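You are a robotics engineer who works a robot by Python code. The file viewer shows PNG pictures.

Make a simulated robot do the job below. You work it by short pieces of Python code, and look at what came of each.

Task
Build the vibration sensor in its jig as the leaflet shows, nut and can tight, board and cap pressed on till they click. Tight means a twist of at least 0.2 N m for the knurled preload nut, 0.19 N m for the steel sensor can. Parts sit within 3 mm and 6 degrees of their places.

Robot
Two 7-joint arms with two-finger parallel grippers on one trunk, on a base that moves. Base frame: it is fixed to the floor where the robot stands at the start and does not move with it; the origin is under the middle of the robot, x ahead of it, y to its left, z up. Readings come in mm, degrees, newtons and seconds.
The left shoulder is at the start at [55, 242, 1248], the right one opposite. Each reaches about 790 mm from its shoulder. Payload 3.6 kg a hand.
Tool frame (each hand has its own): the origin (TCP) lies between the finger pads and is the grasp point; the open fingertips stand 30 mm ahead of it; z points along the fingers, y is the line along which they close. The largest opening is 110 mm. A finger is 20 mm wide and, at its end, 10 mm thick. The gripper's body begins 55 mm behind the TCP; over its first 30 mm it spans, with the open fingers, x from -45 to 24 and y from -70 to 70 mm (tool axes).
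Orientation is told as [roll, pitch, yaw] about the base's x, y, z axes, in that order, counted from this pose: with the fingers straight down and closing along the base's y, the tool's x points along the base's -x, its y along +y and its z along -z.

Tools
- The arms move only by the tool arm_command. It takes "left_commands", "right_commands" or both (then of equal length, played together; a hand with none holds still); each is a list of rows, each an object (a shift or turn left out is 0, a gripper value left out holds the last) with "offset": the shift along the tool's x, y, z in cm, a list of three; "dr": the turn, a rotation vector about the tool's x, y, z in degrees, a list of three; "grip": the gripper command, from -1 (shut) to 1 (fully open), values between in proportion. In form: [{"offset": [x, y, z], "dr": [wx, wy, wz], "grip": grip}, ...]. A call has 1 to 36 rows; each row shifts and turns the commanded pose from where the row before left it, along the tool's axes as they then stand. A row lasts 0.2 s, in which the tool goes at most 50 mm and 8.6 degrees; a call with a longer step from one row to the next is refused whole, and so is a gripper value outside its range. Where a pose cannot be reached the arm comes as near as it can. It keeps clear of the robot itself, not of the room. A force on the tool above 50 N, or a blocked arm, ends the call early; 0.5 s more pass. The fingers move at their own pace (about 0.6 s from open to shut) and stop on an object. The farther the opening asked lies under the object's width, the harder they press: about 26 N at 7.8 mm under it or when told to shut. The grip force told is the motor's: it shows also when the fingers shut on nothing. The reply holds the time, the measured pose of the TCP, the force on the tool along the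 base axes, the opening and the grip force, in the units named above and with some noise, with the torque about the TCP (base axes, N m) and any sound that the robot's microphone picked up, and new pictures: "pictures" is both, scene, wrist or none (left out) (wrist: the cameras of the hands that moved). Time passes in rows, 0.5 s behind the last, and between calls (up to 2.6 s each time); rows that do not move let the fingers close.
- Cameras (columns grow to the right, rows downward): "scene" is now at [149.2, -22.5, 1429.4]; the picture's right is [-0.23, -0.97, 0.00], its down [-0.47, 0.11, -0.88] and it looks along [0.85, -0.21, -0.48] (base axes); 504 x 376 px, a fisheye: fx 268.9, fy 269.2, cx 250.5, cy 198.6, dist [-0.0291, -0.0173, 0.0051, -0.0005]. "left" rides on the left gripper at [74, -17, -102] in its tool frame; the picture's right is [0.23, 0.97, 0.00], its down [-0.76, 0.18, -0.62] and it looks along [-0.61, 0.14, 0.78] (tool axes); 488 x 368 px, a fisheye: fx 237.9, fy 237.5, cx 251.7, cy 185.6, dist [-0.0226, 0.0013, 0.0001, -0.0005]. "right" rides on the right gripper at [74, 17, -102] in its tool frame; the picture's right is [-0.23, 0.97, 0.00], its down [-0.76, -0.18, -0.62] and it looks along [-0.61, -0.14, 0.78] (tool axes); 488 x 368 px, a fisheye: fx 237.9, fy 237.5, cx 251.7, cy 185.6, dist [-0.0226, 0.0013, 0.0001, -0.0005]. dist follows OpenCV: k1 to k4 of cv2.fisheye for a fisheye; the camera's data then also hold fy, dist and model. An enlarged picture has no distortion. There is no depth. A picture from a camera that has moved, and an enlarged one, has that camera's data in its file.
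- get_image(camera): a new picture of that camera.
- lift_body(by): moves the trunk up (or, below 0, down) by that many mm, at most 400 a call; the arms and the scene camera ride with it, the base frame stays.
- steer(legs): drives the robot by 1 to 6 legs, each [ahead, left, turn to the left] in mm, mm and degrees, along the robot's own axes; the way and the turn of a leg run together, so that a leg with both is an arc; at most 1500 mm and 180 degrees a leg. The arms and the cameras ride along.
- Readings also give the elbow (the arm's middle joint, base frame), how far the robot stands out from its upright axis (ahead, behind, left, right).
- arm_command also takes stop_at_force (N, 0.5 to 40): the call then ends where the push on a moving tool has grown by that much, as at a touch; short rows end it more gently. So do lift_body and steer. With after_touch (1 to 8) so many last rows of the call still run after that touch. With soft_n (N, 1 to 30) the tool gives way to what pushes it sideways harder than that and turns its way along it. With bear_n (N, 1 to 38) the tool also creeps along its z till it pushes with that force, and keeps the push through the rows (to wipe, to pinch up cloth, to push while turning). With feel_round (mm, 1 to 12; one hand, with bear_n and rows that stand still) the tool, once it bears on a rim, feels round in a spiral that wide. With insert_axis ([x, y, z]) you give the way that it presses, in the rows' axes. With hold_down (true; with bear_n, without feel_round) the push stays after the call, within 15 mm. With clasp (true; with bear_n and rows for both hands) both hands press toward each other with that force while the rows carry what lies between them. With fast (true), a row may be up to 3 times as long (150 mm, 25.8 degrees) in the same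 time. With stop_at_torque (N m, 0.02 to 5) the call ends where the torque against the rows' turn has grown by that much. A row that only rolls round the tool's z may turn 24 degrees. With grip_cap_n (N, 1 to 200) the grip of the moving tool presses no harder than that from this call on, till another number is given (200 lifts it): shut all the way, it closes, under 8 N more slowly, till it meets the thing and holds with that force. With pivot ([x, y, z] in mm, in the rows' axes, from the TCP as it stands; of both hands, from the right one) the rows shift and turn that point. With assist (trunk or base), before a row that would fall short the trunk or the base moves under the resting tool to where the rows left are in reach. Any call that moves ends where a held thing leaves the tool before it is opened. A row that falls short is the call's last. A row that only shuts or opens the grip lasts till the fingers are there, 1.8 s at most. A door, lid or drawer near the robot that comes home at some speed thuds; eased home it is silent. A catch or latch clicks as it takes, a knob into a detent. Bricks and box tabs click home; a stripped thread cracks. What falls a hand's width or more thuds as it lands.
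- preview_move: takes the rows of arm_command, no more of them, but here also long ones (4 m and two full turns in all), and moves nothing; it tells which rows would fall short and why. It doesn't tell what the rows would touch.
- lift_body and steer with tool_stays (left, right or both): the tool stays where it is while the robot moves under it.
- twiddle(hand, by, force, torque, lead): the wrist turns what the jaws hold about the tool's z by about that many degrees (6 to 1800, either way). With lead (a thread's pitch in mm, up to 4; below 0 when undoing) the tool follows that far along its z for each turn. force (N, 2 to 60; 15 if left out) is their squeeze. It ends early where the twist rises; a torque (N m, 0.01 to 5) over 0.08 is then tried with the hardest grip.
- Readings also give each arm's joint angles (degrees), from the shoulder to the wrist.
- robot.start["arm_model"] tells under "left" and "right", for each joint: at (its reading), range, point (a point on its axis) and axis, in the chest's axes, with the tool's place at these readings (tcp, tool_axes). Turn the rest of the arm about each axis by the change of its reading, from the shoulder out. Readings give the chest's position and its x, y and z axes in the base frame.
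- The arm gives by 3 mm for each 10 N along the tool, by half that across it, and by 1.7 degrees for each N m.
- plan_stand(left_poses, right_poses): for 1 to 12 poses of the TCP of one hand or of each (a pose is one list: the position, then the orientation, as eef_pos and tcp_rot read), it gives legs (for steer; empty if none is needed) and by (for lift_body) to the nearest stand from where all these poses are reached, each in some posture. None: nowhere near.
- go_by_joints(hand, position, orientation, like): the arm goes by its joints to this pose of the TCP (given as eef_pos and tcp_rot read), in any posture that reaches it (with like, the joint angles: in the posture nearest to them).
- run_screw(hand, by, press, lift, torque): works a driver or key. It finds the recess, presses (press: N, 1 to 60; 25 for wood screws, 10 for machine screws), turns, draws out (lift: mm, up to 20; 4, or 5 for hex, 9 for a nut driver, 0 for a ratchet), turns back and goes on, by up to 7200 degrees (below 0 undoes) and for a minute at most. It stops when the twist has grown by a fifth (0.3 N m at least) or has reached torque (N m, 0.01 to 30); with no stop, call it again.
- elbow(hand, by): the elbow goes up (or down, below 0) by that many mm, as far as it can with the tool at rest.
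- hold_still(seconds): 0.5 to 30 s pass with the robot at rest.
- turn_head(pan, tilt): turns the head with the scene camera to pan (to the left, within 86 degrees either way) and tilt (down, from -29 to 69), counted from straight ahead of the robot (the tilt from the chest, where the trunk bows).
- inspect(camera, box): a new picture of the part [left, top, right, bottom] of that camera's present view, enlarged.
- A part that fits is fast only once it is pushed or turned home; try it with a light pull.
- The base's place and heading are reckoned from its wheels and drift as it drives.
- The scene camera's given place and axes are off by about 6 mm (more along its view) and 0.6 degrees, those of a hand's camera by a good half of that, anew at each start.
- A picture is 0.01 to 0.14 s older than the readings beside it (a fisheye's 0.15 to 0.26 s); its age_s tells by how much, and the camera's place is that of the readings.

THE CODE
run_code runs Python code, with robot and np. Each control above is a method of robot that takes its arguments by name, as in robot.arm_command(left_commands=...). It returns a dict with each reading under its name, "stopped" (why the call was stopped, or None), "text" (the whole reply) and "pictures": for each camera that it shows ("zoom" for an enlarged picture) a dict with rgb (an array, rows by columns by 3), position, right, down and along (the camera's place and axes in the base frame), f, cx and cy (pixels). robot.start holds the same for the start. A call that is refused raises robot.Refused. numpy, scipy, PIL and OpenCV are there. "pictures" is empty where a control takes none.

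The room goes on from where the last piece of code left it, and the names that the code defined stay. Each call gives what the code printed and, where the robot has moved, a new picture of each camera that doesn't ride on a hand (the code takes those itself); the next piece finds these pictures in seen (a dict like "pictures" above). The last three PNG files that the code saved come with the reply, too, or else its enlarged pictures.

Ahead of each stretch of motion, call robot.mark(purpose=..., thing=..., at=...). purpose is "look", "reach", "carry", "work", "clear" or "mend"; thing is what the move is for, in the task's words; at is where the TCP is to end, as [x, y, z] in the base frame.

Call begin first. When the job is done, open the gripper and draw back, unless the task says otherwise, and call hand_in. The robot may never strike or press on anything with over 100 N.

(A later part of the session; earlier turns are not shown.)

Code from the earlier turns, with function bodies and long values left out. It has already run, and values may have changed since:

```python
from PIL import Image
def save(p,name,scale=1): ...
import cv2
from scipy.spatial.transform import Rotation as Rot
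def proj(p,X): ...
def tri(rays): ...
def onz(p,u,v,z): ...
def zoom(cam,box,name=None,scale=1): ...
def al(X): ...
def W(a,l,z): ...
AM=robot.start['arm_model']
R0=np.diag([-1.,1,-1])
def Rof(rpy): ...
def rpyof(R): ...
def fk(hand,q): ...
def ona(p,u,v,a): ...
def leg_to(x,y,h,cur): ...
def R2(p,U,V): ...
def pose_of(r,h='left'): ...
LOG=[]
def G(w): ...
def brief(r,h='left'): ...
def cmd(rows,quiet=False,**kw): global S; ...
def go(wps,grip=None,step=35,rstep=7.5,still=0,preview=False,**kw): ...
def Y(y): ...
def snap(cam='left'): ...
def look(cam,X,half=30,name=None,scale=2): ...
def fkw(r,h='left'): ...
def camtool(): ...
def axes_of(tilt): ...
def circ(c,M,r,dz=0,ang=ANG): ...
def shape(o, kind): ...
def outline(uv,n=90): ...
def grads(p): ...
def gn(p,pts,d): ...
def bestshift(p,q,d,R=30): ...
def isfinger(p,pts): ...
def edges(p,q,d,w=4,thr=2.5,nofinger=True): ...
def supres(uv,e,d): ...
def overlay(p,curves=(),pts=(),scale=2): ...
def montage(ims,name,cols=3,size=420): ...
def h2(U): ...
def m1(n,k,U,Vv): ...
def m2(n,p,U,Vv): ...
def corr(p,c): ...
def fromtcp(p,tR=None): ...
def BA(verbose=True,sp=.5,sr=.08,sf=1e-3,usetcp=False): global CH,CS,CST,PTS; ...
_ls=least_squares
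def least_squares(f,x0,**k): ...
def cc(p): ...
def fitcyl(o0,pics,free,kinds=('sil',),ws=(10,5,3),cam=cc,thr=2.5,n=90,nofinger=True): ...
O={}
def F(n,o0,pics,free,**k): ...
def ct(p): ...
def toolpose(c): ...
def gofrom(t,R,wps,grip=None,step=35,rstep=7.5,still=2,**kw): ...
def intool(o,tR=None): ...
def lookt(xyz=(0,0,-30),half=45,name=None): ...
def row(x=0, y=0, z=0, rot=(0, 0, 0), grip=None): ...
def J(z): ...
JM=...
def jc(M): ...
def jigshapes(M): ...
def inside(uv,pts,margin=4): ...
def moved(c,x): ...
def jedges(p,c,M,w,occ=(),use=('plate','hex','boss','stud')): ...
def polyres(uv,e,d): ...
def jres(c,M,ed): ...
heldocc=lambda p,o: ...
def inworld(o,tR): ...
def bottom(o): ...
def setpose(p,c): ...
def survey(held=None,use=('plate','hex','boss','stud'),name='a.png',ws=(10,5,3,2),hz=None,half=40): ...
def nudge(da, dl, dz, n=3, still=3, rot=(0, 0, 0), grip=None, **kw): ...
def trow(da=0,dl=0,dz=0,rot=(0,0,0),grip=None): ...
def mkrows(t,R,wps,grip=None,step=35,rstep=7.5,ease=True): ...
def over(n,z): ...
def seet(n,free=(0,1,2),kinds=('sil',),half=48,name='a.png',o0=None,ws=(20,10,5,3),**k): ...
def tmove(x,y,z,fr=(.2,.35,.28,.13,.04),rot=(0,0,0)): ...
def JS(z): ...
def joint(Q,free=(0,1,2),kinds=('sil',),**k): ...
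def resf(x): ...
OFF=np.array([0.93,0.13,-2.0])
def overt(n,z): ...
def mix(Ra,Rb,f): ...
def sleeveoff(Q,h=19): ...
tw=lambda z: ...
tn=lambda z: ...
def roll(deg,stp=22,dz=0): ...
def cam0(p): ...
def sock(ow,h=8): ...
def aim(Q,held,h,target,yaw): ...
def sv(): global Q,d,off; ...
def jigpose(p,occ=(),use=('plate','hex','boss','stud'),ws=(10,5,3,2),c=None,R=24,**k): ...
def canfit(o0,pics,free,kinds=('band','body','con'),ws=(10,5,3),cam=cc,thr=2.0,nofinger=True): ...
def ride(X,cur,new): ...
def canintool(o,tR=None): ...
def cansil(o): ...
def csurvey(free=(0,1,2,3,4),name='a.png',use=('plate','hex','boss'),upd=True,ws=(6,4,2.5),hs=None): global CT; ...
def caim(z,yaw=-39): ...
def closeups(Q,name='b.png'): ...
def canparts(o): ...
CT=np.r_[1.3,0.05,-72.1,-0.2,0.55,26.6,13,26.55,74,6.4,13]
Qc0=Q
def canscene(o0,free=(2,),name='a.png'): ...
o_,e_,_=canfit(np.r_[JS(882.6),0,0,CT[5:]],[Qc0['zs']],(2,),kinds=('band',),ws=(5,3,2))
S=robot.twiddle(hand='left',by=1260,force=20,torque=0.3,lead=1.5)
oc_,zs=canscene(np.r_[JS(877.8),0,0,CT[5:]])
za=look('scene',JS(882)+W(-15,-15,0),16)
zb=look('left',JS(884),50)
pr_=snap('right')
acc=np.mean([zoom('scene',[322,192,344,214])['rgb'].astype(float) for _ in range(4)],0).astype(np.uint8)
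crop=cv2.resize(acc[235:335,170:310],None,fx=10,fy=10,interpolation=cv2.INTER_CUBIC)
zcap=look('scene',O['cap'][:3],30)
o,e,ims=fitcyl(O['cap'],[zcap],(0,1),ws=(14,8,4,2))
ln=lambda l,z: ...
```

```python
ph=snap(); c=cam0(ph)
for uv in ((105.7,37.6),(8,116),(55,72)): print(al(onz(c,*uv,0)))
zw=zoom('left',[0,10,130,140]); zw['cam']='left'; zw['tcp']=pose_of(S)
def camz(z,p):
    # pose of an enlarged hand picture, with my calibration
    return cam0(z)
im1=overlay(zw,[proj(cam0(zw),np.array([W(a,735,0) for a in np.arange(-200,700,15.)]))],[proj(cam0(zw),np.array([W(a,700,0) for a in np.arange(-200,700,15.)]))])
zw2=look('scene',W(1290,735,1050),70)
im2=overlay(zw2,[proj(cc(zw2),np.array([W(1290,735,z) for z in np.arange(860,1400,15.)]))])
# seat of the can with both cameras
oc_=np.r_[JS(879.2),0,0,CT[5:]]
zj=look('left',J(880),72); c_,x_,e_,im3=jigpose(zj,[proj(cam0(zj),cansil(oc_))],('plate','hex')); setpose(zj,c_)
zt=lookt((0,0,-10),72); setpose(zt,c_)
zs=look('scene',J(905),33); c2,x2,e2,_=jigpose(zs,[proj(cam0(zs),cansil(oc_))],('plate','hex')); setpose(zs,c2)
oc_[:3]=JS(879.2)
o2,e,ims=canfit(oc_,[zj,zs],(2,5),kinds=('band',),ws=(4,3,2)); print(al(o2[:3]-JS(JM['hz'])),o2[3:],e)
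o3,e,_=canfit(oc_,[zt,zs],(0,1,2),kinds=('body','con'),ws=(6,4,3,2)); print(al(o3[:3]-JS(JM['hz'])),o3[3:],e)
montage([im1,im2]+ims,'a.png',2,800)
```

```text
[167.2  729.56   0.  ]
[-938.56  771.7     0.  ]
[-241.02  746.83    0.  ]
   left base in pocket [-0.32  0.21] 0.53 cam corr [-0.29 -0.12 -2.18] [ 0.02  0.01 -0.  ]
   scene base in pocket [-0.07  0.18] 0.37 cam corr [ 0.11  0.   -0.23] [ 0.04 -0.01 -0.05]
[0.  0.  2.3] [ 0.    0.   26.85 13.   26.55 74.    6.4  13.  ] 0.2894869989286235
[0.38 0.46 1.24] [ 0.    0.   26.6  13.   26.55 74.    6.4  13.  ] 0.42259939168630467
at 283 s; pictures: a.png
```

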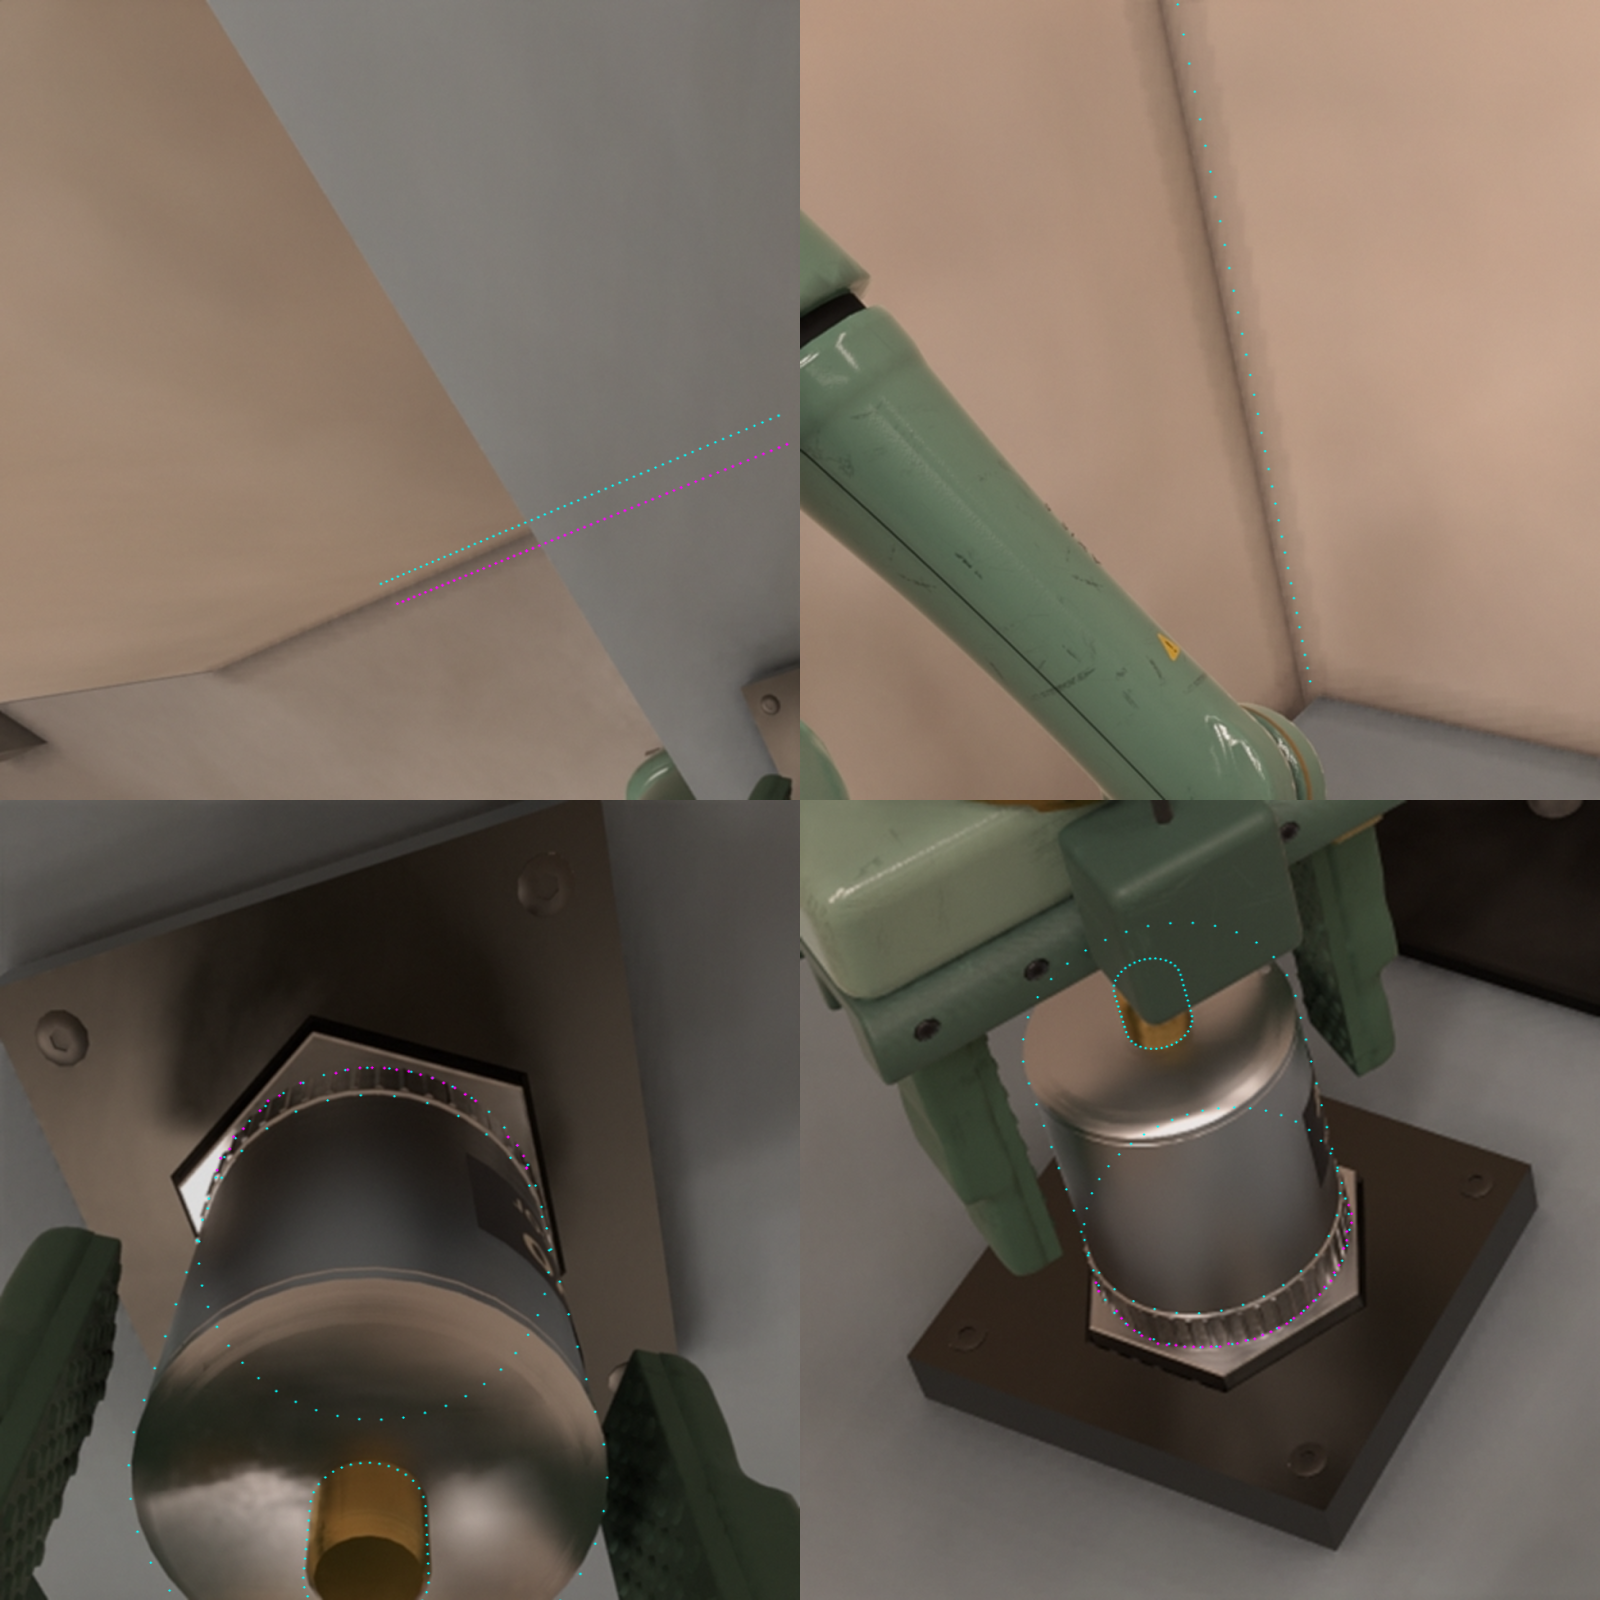

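```python
CANF=np.r_[JS(878.9),0,0,CT[5:]]
Rc=Rof([0,-10,45]); Ruc=Rc@R0
capc=np.r_[O['cap'][:2],860]+W(-1.7,1.3,0)
tipc=np.array([OFF[0],OFF[1],-32.])
tgr=capc+[0,0,4]-Ruc@tipc; print('grasp tcp',al(tgr))
t,R=pose_of(S)
wps=[(t+[0,0,62],Y(-132)),(W(860,495,1012),Rof([0,-3,-50])),(W(945,610,975),Rof([0,-9,28])),(tgr+[0,0,38],Rc)]
rows=mkrows(t,R,wps,None,step=30,rstep=8.2); print(len(rows))
print(robot.preview_move(left_commands=rows+[{'offset':((Rc.T@[0,0,-38])/10).tolist()}])['text'])
def simq(rows):
    r=dict(S); q=np.array(S['left_joint angles'],float); tt,RR,_=fkw(r); out=[]
    def f(q):
        r['left_joint angles']=q; return fkw(r)
    for rw in rows:
        tt=tt+RR@np.array(rw.get('offset',[0,0,0]))*10; RR=RR@Rot.from_rotvec(rw.get('dr',[0,0,0]),degrees=True).as_matrix()
        for it in range(6):
            def err(q):
                a_,b_,_=f(q); return np.r_[(a_-tt),Rot.from_matrix(b_@RR.T).as_rotvec(degrees=True)*4]
            e0=err(q); Jm=np.stack([(err(q+np.eye(7)[i]*.01)-e0)/.01 for i in range(7)],1); q=q-np.linalg.pinv(Jm)@e0
        p_=f(q)[2]; out.append((al(tt),q.copy(),al(p_[3]),al(p_[5])))
    return out
for o_ in simq(rows)[::3]: print(*[np.round(x) for x in o_])
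```

```text
grasp tcp [970.98 655.33 895.35]
28
every row is in reach
[795. 419. 958.] [-10. 125. -35. 135.  89. -35. -37.] [ 716.  538. 1399.] [ 794.  417. 1148.]
[ 795.  419. 1013.] [ -1. 136. -38. 137. 110. -33. -32.] [ 684.  516. 1453.] [ 795.  419. 1204.]
[ 814.  441. 1013.] [ -2. 136. -41. 132. 119. -30. -21.] [ 685.  513. 1455.] [ 811.  444. 1203.]
[ 833.  464. 1013.] [ -4. 137. -43. 127. 128. -28. -10.] [ 691.  509. 1454.] [ 827.  467. 1203.]
[ 853.  487. 1013.] [ -7. 137. -44. 121. 139. -27.   1.] [ 698.  504. 1452.] [ 843.  489. 1202.]
[ 876.  518. 1005.] [-12. 137. -45. 114. 149. -25.  13.] [ 715.  498. 1443.] [ 863.  515. 1195.]
[903. 553. 994.] [-20. 136. -44. 105. 159. -25.  27.] [ 738.  492. 1426.] [ 887.  541. 1182.]
[930. 589. 982.] [-29. 134. -42.  95. 170. -28.  42.] [ 763.  485. 1402.] [ 915.  567. 1170.]
[958. 633. 954.] [-43. 130. -37.  78. 181. -35.  58.] [ 789.  487. 1352.] [ 950.  603. 1141.]
[971. 655. 934.] [-53. 127. -31.  67. 186. -41.  65.] [ 799.  492. 1317.] [ 967.  622. 1121.]
at 283 s; pictures: scene
```

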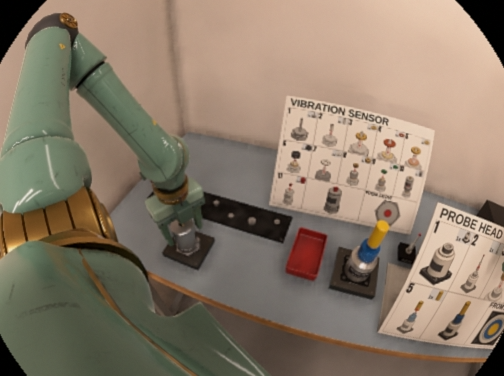

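```python
robot.mark(purpose="clear", thing="steel sensor can", at=wps[0][0].tolist())
gofrom(t,R,[(t+[0,0,60],Y(-128))],step=24,rstep=8.2,still=0)
robot.mark(purpose="reach", thing="cap", at=tgr.tolist())
go(wps[1:],grip=G(36),step=30,rstep=8.2,still=1)
def capw(): return np.r_[capc+[0,0,13.8],0,0,8.6,13.8,6.6]
zh=look('left',capc+[0,0,7],48); zs=look('scene',capc+[0,0,40],36)
o,e,ims=fitcyl(capw(),[zh],(0,1),ws=(20,10,5,3),cam=cam0); print('hand',al(o[:3]),e, 'in tool',intool(o)[:3])
o2,e,ims2=fitcyl(capw(),[zs],(0,1),ws=(12,6,3,2),cam=cam0); print('scene',al(o2[:3]),e)
montage([overlay(zh,[outline(proj(cam0(zh),shape(o,'sil')),30)[0]]),overlay(zs,[outline(proj(cam0(zs),shape(o2,'sil')),20)[0]])],'a.png',2,850); save(snap(),'b.png',2)
```

```text
t=285.2 stopped=None pos=[ 881.3 -172.7 1010.5] al=[ 795.05  417.63 1010.5 ] rot=[0.3, 0.2, -128.0] F=[-0.5, -0.2, 0.0] M=[-0.02, 0.0, -0.02] w=66.8 gf=0.0
   q=[1.1, 133.1, -38.0, 137.7, 107.7, -37.2, -24.6] elbow al=[ 680.25  527.05 1445.9 ] chest=[401.9, -170.6, 1247.4]
   >> left joints allow a turn about the tool's z of: [160.0, -220.0]
t=290.7 stopped=None pos=[1167.1  -96.2  933.7] al=[969.84 656.34 933.7 ] rot=[0.0, -9.8, 45.0] F=[-0.6, -0.3, -0.2] M=[0.01, 0.03, -0.02] w=35.8 gf=0.1
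   q=[-37.0, 109.4, -14.8, 66.7, 139.2, -53.5, 95.1] elbow al=[ 748.7   559.37 1299.3 ] chest=[402.0, -170.4, 1246.9]
   >> left joints allow a turn about the tool's z of: [280.0, -90.0]
   err [-1.13  1.    0.35] [-0.14  0.14  0.  ]
hand [970.83 663.31 873.8 ] 0.4645353292717118 in tool [ -3.26  -0.23 -60.22]
scene [970.99 661.42 873.8 ] 0.2651598958843806
at 291 s; pictures: scene, a.png, b.png
```

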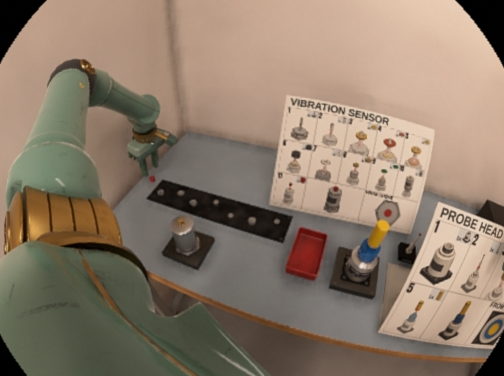

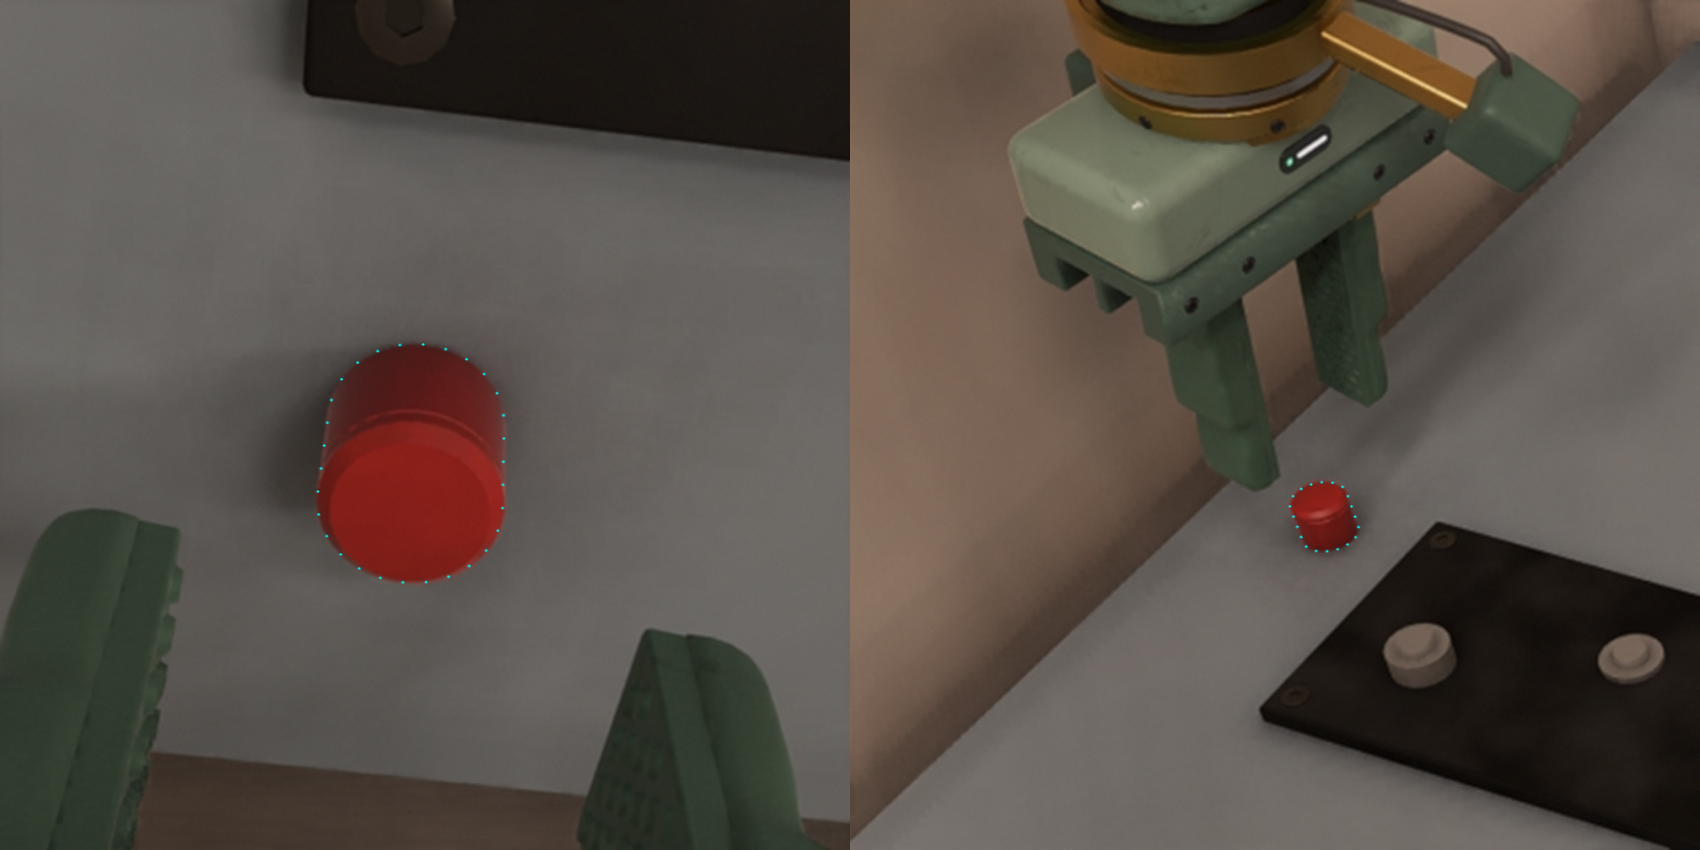

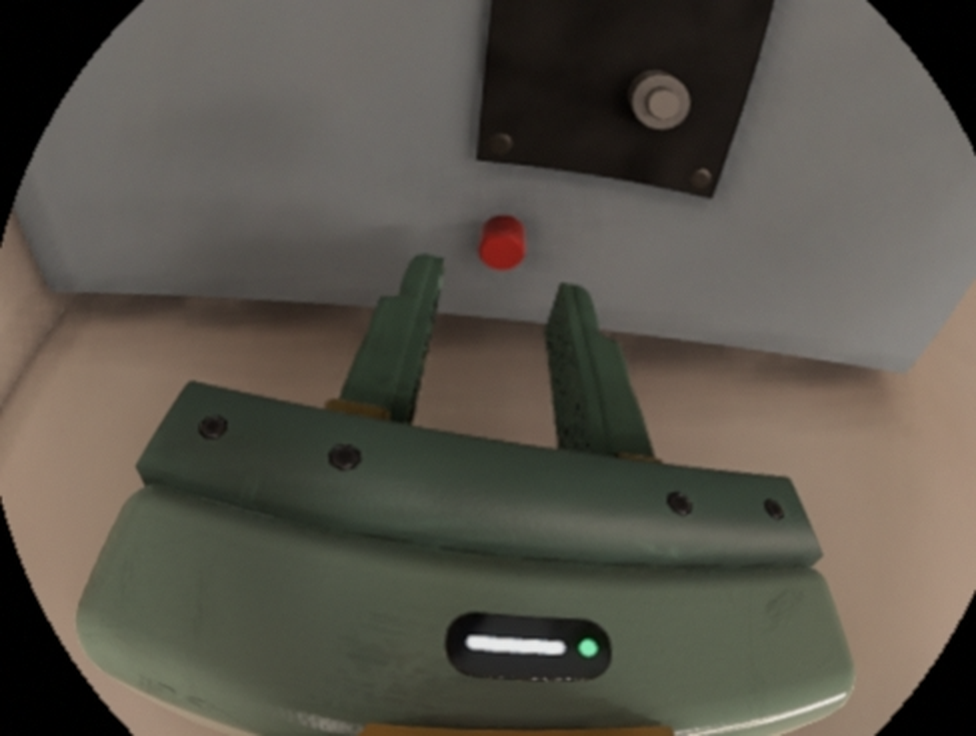

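```python
ot0=intool(o); ot1,e,ims=fitcyl(ot0,[zh],(0,1,2),ws=(8,5,3),cam=ct); ot2,e2,_=fitcyl(ot0,[zh],(0,1),ws=(8,5,3),cam=ct)
print(ot1,e,bottom(ot1)); print(ot2,e2,bottom(ot2))
want=np.array([-0.63,0.13,-36.6]); b=(bottom(ot1)+bottom(ot2))/2; d=b-want; print(d)
if abs(ot1[2]-ot2[2])<5:
    d[2]+=1.5
    rows=tmove(*d)
    for r_ in rows: r_['grip']=G(28)
    cmd(rows+[{}])
    o0=ot1.copy(); o0[:3]=(ot1[:3]+ot2[:3])/2-d
    zh=lookt(o0[:3],44); ot1,e,ims=fitcyl(o0,[zh],(0,1,2),ws=(20,10,5,3),cam=ct); print(ot1,e,bottom(ot1),bottom(ot1)-want)
    zs=look('scene',capc+[0,0,15],30)
    montage([overlay(zh,[outline(proj(ct(zh),shape(ot1,'sil')),30)[0]]),overlay(zs)],'a.png',2,850)
```

```text
[ -2.11   0.82 -60.45   0.     9.8    8.6   13.8    6.6 ] 0.28012339678288356 [ -4.46   0.82 -74.05]
[ -2.21   0.81 -60.22   0.     9.8    8.6   13.8    6.6 ] 0.2750678741548427 [ -4.56   0.81 -73.82]
[ -3.88   0.68 -37.34]
t=292.1 stopped=None pos=[1168.4  -94.4  897.3] al=[969.73 658.55 897.3 ] rot=[0.1, -9.8, 45.0] F=[0.3, 0.5, -1.0] M=[0.0, -0.02, -0.01] w=27.7 gf=0.0
   q=[-52.2, 107.6, -2.8, 62.5, 139.4, -50.4, 93.0] elbow al=[ 754.17  555.3  1271.3 ] chest=[402.0, -170.4, 1246.9]
   >> left joints allow a turn about the tool's z of: [270.0, -90.0]
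[  0.87  -0.83 -23.95   0.     9.8    8.6   13.8    6.6 ] 0.6261674178834653 [ -1.47  -0.83 -37.55] [-0.84 -0.96 -0.95]
at 292 s; pictures: scene, a.png
```

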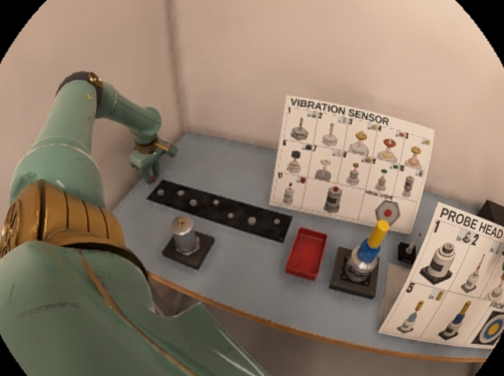

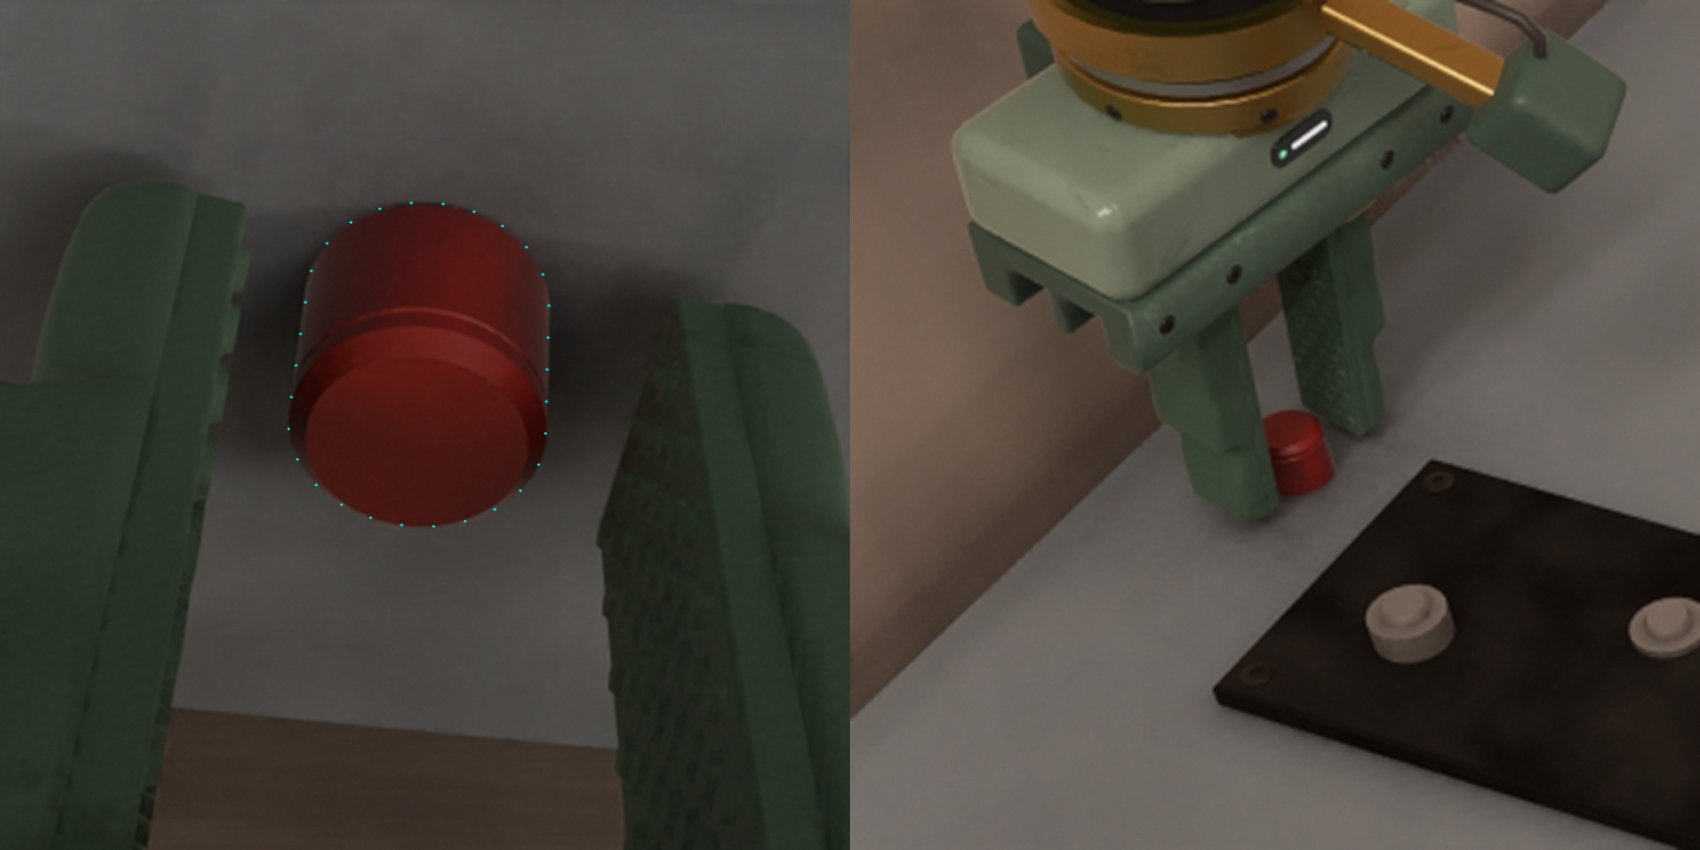

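```python
cmd(tmove(-0.8,-0.9,-1.1,fr=(.6,.4))+[{'grip':-1},{}],grip_cap_n=22)
def capparts(o):
    c=np.array(o[:3]); M=axes_of(o[3:5]); r,h,ch=o[5:8]   # o[:3] = bottom centre
    return dict(sil=np.vstack([circ(c,M,r,0),circ(c,M,r,h-ch),circ(c,M,r-ch,h)]),top=circ(c,M,r-ch,h))
def genfit(parts,o0,pics,free,kinds,ws=(10,5,3),cam=cc,thr=2.0,occ=None,n=90):
    o=np.array(o0,float); cs=[cam(p) for p in pics]; free=list(free)
    for w in ws:
        ed=[]
        for p,c in zip(pics,cs):
            sh=parts(o)
            for k in kinds:
                q,d=outline(proj(c,sh[k]),n); e,d=edges(p,q,d,w,thr,True)
                if len(e) and occ is not None:
                    for P_ in occ:
                        ok=~inside(proj(c,P_),e); e,d=e[ok],d[ok]
                if len(e): ed.append((p,c,k,e,d))
        def res(x):
            oo=o.copy(); oo[free]=x; sh=parts(oo)
            return np.concatenate([supres(proj(c,sh[k]),e,d) for p,c,k,e,d in ed])
        sol=_ls(res,o[free],loss='cauchy',f_scale=max(w/5,.5)); o[free]=sol.x
    sh=parts(o)
    return o,float(np.median(np.abs(sol.fun))),[overlay(p,[outline(proj(c,sh[k]),40)[0] for k in kinds],[e for pp,_,k,e,d in ed if pp is p]) for p,c in zip(pics,cs)]
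zh=lookt((0,0,-30),42)
CP,e,ims=genfit(capparts,np.r_[want,0,9.8,8.6,15,1.2],[zh],(0,1,2,6),('sil','top'),ws=(10,5,3,2),cam=ct); print(CP,e)
montage(ims,'b.png',1,800)
def capaim(X,yaw=35):
    # tool pose that puts the cap upright with its mouth at X
    Ru=Y(yaw)@R0@axes_of(CP[3:5]).T
    return X-Ru@CP[:3],Ru@R0
tt,Rt=capaim(JS(976)+W(-1.5,1.3,0)); print(al(tt),rpyof(Rt))
t,R=pose_of(S); wps=[(t+W(-3,-8,28),R),(W(900,560,990),mix(R,Rt,.5)),(tt+W(14,20,8),Rt),(tt,Rt)]
txt=robot.preview_move(left_commands=mkrows(t,R,wps+[(tt-[0,0,25],Rt)]))['text']; print(txt)
if 14<S['left_grip_width']<19 and txt.startswith('every row'):
    robot.mark(purpose="carry", thing="cap", at=(tt-[0,0,23]).tolist())
    go(wps,step=30,still=1)
    zh=lookt((0,0,-45),60); zs=look('scene',JS(950),32)
    montage([overlay(zh),overlay(zs)],'a.png',2,850)
```

```text
t=293.7 stopped=None pos=[1168.6  -94.2  895.9] al=[969.76 658.84 895.9 ] rot=[0.1, -9.8, 45.0] F=[0.2, 0.1, 1.2] M=[0.03, -0.02, -0.01] w=16.6 gf=19.4
   q=[-53.5, 107.7, -1.8, 61.9, 139.8, -50.5, 92.7] elbow al=[ 758.32  556.2  1267.9 ] chest=[402.0, -170.4, 1246.9]
   >> left_mean force: [0.39, -0.02, 0.05]
   >> right_mean force: [0.06, 0.45, -0.2]
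   >> left joints allow a turn about the tool's z of: [270.0, -90.0]
[ -1.09  -0.05 -36.24   0.     9.8    8.6   15.62   1.2 ] 0.2787347066356034
[ 795.81  414.24 1011.89] [ 0.  -9.8 35. ]
every row is in reach
t=297.1 stopped=None pos=[ 880.2 -178.4 1011.9] al=[ 797.76  412.5  1011.9 ] rot=[0.1, -10.0, 35.2] F=[0.2, -0.3, 0.3] M=[0.01, 0.02, 0.01] w=16.6 gf=19.1
   q=[-5.0, 132.2, -28.3, 140.8, 96.1, -48.9, 161.9] elbow al=[ 700.33  518.04 1438.7 ] chest=[401.4, -169.9, 1247.1]
   >> left joints allow a turn about the tool's z of: [340.0, -10.0]
   err [ 1.95 -1.74  0.01] [ 0.2  -0.11  0.22]
at 297 s; pictures: scene, b.png, a.png
```

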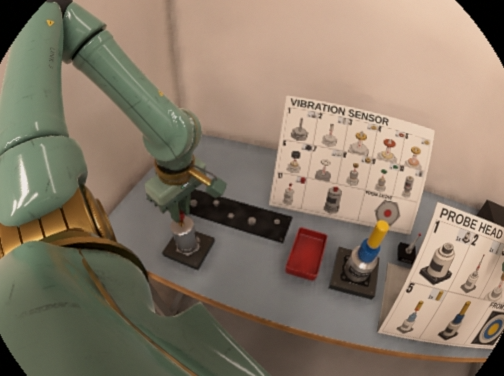

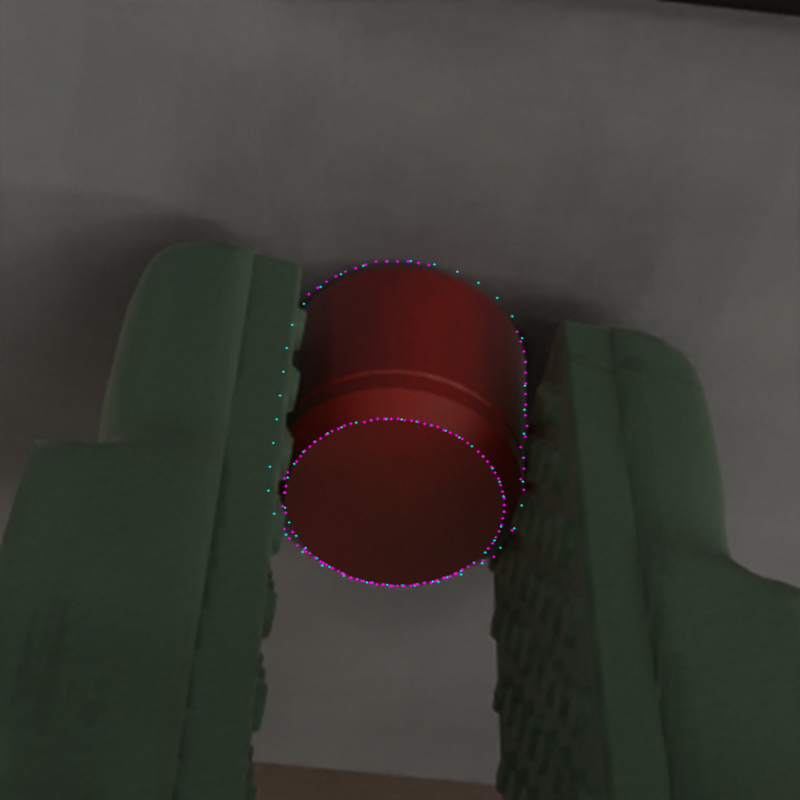

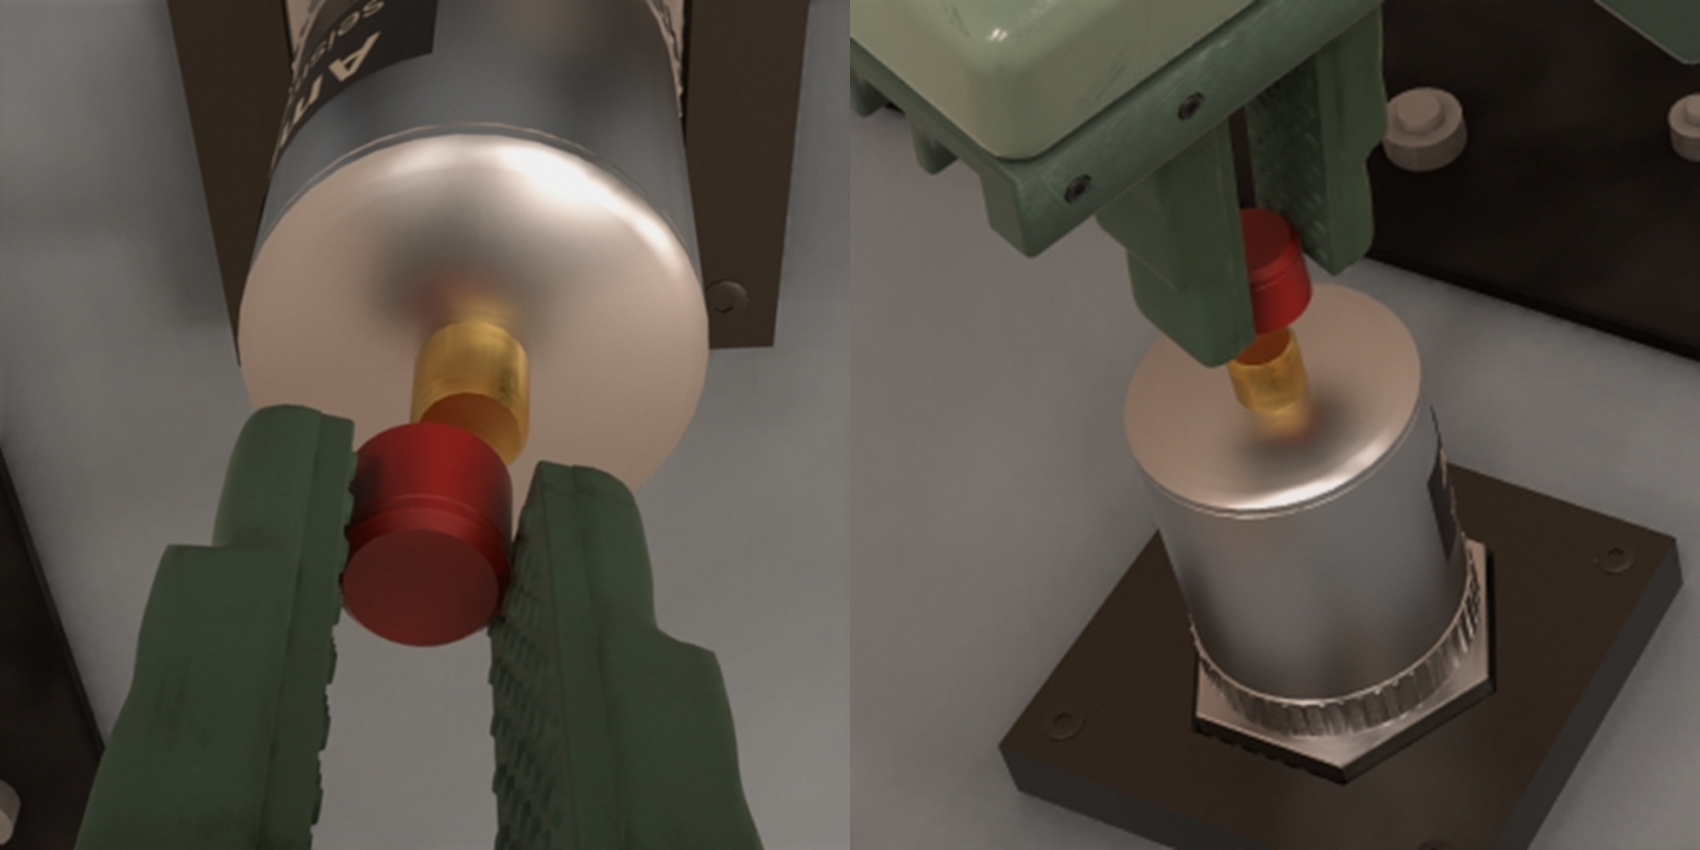

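```python
ZT=952.7
def topparts(o):
    c=np.array(o[:3]); M=axes_of(o[3:5]); r,rc,hc=o[5:8]
    return dict(disc=circ(c,M,r),con=np.vstack([circ(c,M,rc),circ(c,M,rc,hc-1),circ(c,M,rc-.7,hc)]),ctop=circ(c,M,rc-.7,hc))
TOP=np.r_[JS(ZT),0,0,26.2,6.5,13]
def fingers(tR):
    t,R=tR; Ru=R@R0; w=S['left_grip_width']/2; out=[]
    for s_ in (1,-1): out.append(np.array([t+Ru@np.array([OFF[0]+x,OFF[1]+s_*y,z]) for x in (-10.5,10.5) for y in (w-.3,w+(11)) for z in (-32.5,50)]))
    return out
def capsurvey(name='a.png',free=(0,1,2)):
    zh=lookt((0,0,-42),58); zs=look('scene',JS(955),30); tR=pose_of(S)
    # hand camera: everything in the tool frame
    cp,e0,_=genfit(capparts,CP,[zh],(0,1,2),('sil','top'),ws=(6,3,2),cam=ct)
    occ_t=fingers((np.zeros(3),R0))+[capparts(cp)['sil']]
    o0=TOP.copy(); o0[:3]+=W(-2,1.3,0)
    ot,e1,im1=genfit(topparts,intool(o0),[zh],(0,1,2),('disc',),ws=(22,10,4,2),cam=ct,occ=occ_t)
    ot,e1,im1=genfit(topparts,ot,[zh],(0,1,2),('disc','con'),ws=(3,2),cam=ct,occ=occ_t)
    Ru=tR[1]@R0; tv=TOP[:3]-Ru@ot[:3]; tRv=(tv,tR[1])
    c=ct(zh); zh['pose']=dict(position=tv+Ru@c['position'],**{k:Ru@c[k] for k in ('right','down','along')})
    cw=inworld(cp,tRv); tip=TOP[:3]+[0,0,TOP[7]]
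    print('hand only: mouth minus connector top',al(cw[:3]-tip),'fits',round(e0,2),round(e1,2),'tool minus reading',al(tv-tR[0]),'cap in tool',cp[:3])
    os_,e2,im2=genfit(topparts,o0,[zs],(0,1),('disc',),ws=(14,6,3,2),cam=cam0,occ=[P_+W(-2,1.3,0) for P_ in fingers(tRv)+[capparts(cw)['sil']]])
    sh_=os_[:3]-TOP[:3]
    os_,e2,im2=genfit(topparts,os_,[zs],(0,1),('disc','con'),ws=(2.5,2),cam=cam0,occ=[P_+sh_ for P_ in fingers(tRv)+[capparts(cw)['sil']]])
    c=cam0(zs); c['position']=c['position']-(os_[:3]-TOP[:3]); setpose(zs,c)
    cj,e3,ims=genfit(capparts,cw,[zh,zs],free,('sil','top'),ws=(6,3,2))
    print('both: mouth minus connector top',al(cj[:3]-tip),'tilt',al([*cj[3:5],0])[:2],'fits',round(e2,2),round(e3,2),'in tool',intool(cj,tRv)[:5])
    montage(im1+im2+ims,name,2,850)
    return dict(zh=zh,zs=zs,t=tv,R=tR[1],cw=cw,cj=cj,d=al((cw[:3]+cj[:3])/2-tip))
Q=capsurvey()
```

```text
hand only: mouth minus connector top [ 3.73 -0.41  9.95] fits 0.3 0.28 tool minus reading [ 3.28 -0.18 -0.17] cap in tool [ -1.06  -0.07 -36.45]
both: mouth minus connector top [3.76 0.24 9.18] tilt [0.22 0.04] fits 0.26 0.53 in tool [ -0.57   0.08 -37.32  -0.     9.8 ]
at 297 s; pictures: a.png
```

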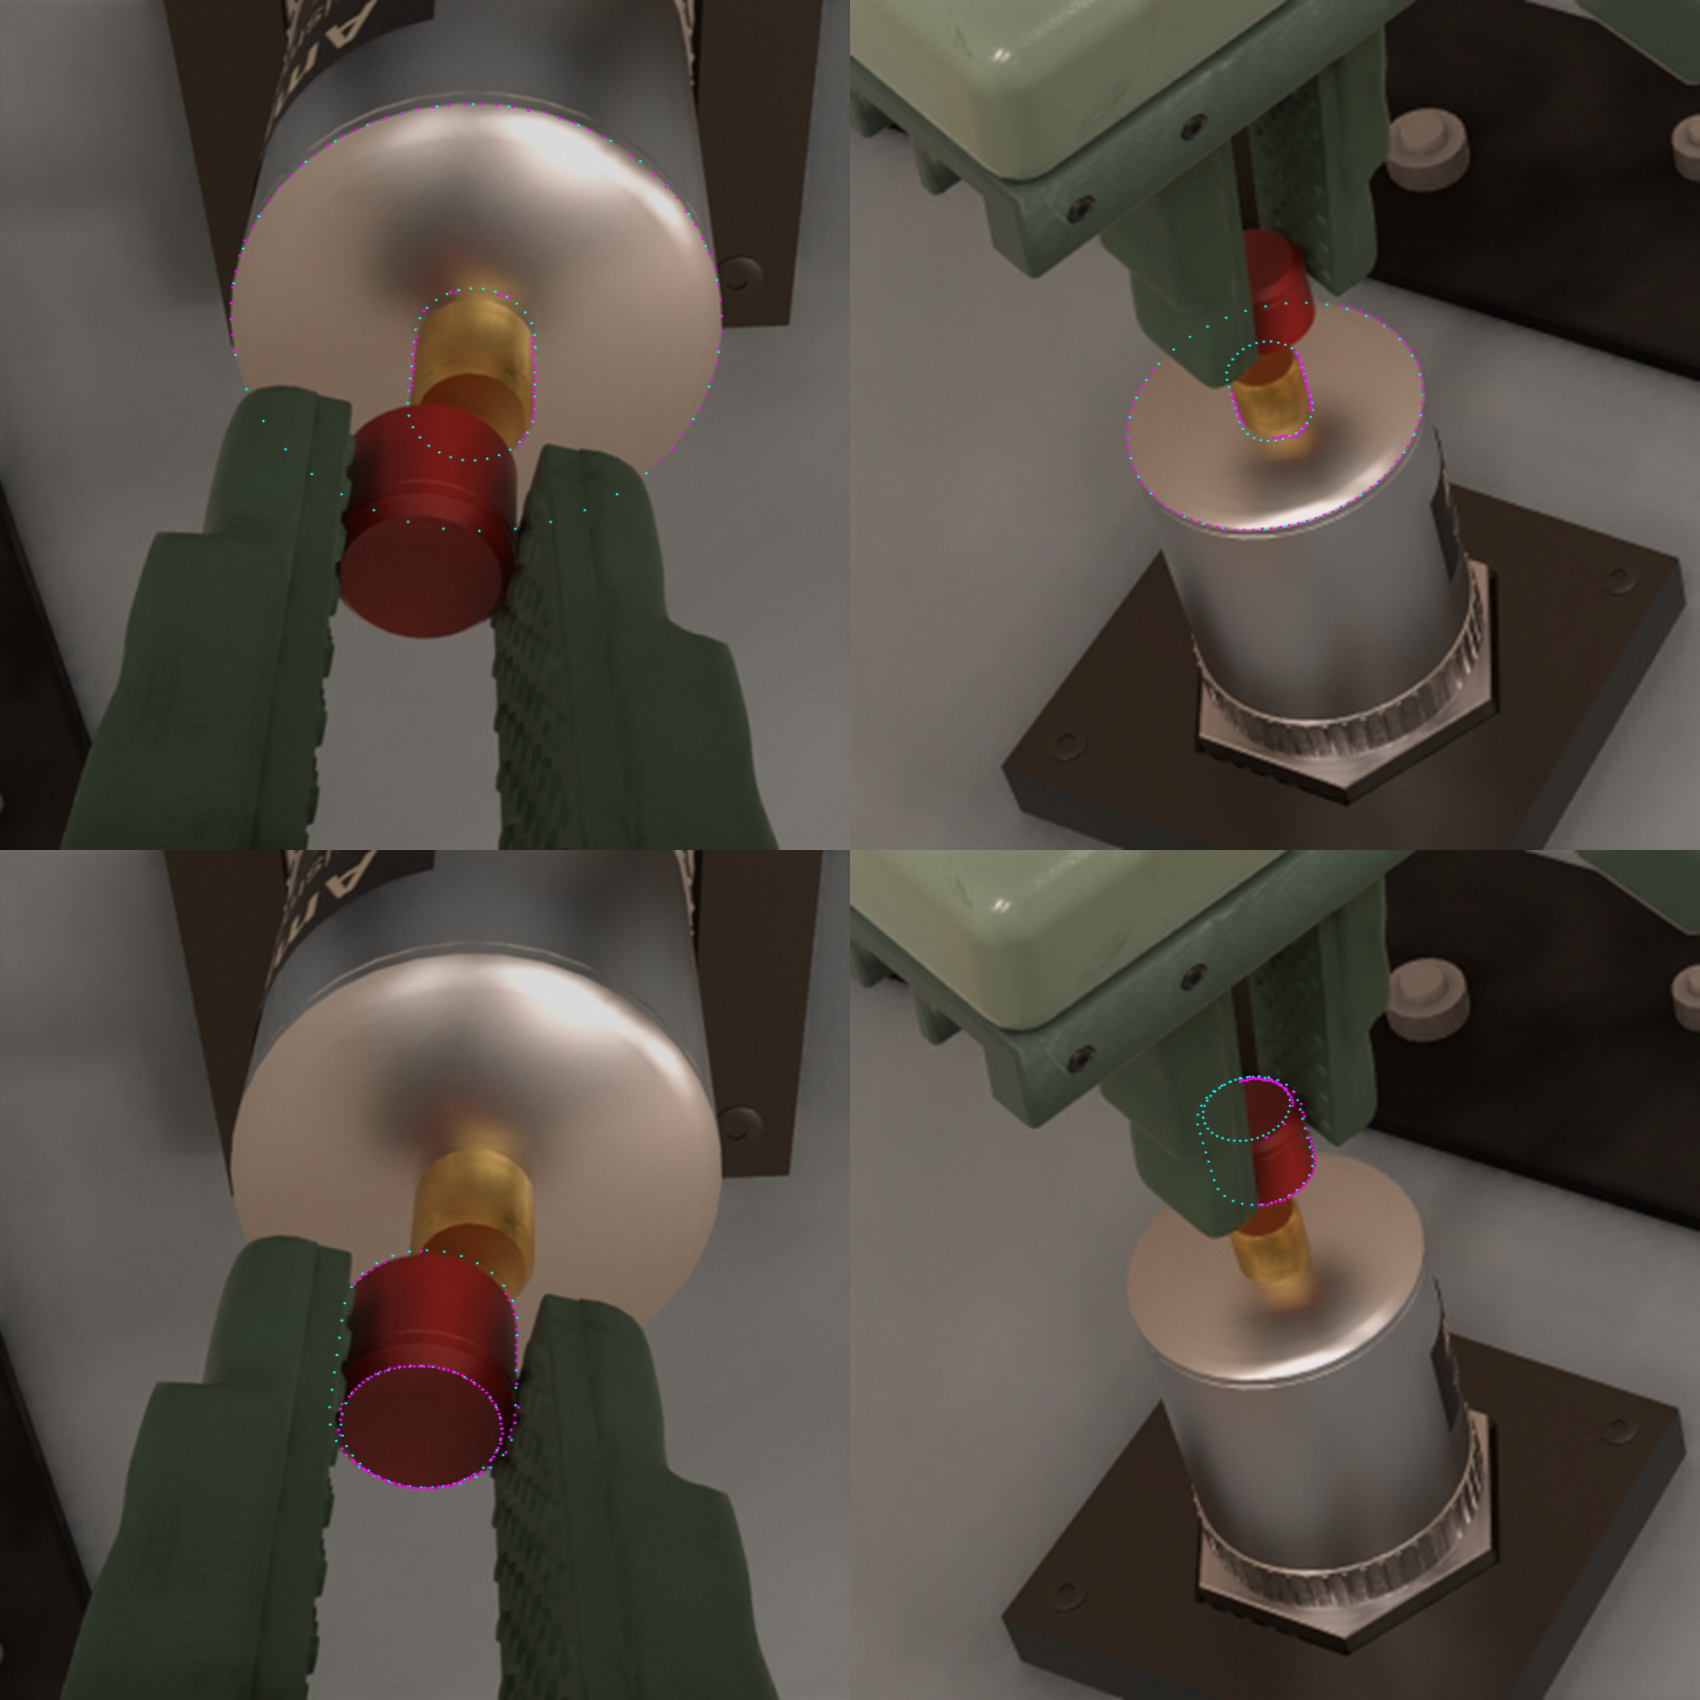

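```python
TOP[6]=6.35
cmd([trow(-3.0*f,-0.3*f,-6.5*f) for f in (.3,.35,.25,.1)]+[{}])
Q=capsurvey()
```

```text
t=298.1 stopped=None pos=[ 878.3 -176.9 1004.8] al=[ 795.34  412.48 1004.8 ] rot=[0.1, -10.0, 35.2] F=[1.0, -0.5, 0.3] M=[0.01, 0.01, -0.01] w=16.6 gf=19.2
   q=[-6.2, 131.3, -28.1, 141.1, 93.8, -49.0, 164.1] elbow al=[ 702.06  520.84 1432.3 ] chest=[401.3, -170.0, 1247.1]
   >> left joints allow a turn about the tool's z of: [340.0, -10.0]
hand only: mouth minus connector top [-0.28 -2.25  2.45] fits 0.28 0.25 tool minus reading [ 1.68 -2.25 -0.29] cap in tool [ -0.86  -0.01 -36.77]
both: mouth minus connector top [-0.25 -2.18  2.4 ] tilt [0.22 0.04] fits 0.23 0.48 in tool [ -0.79  -0.02 -36.83  -0.     9.8 ]
at 298 s; pictures: scene, a.png
```

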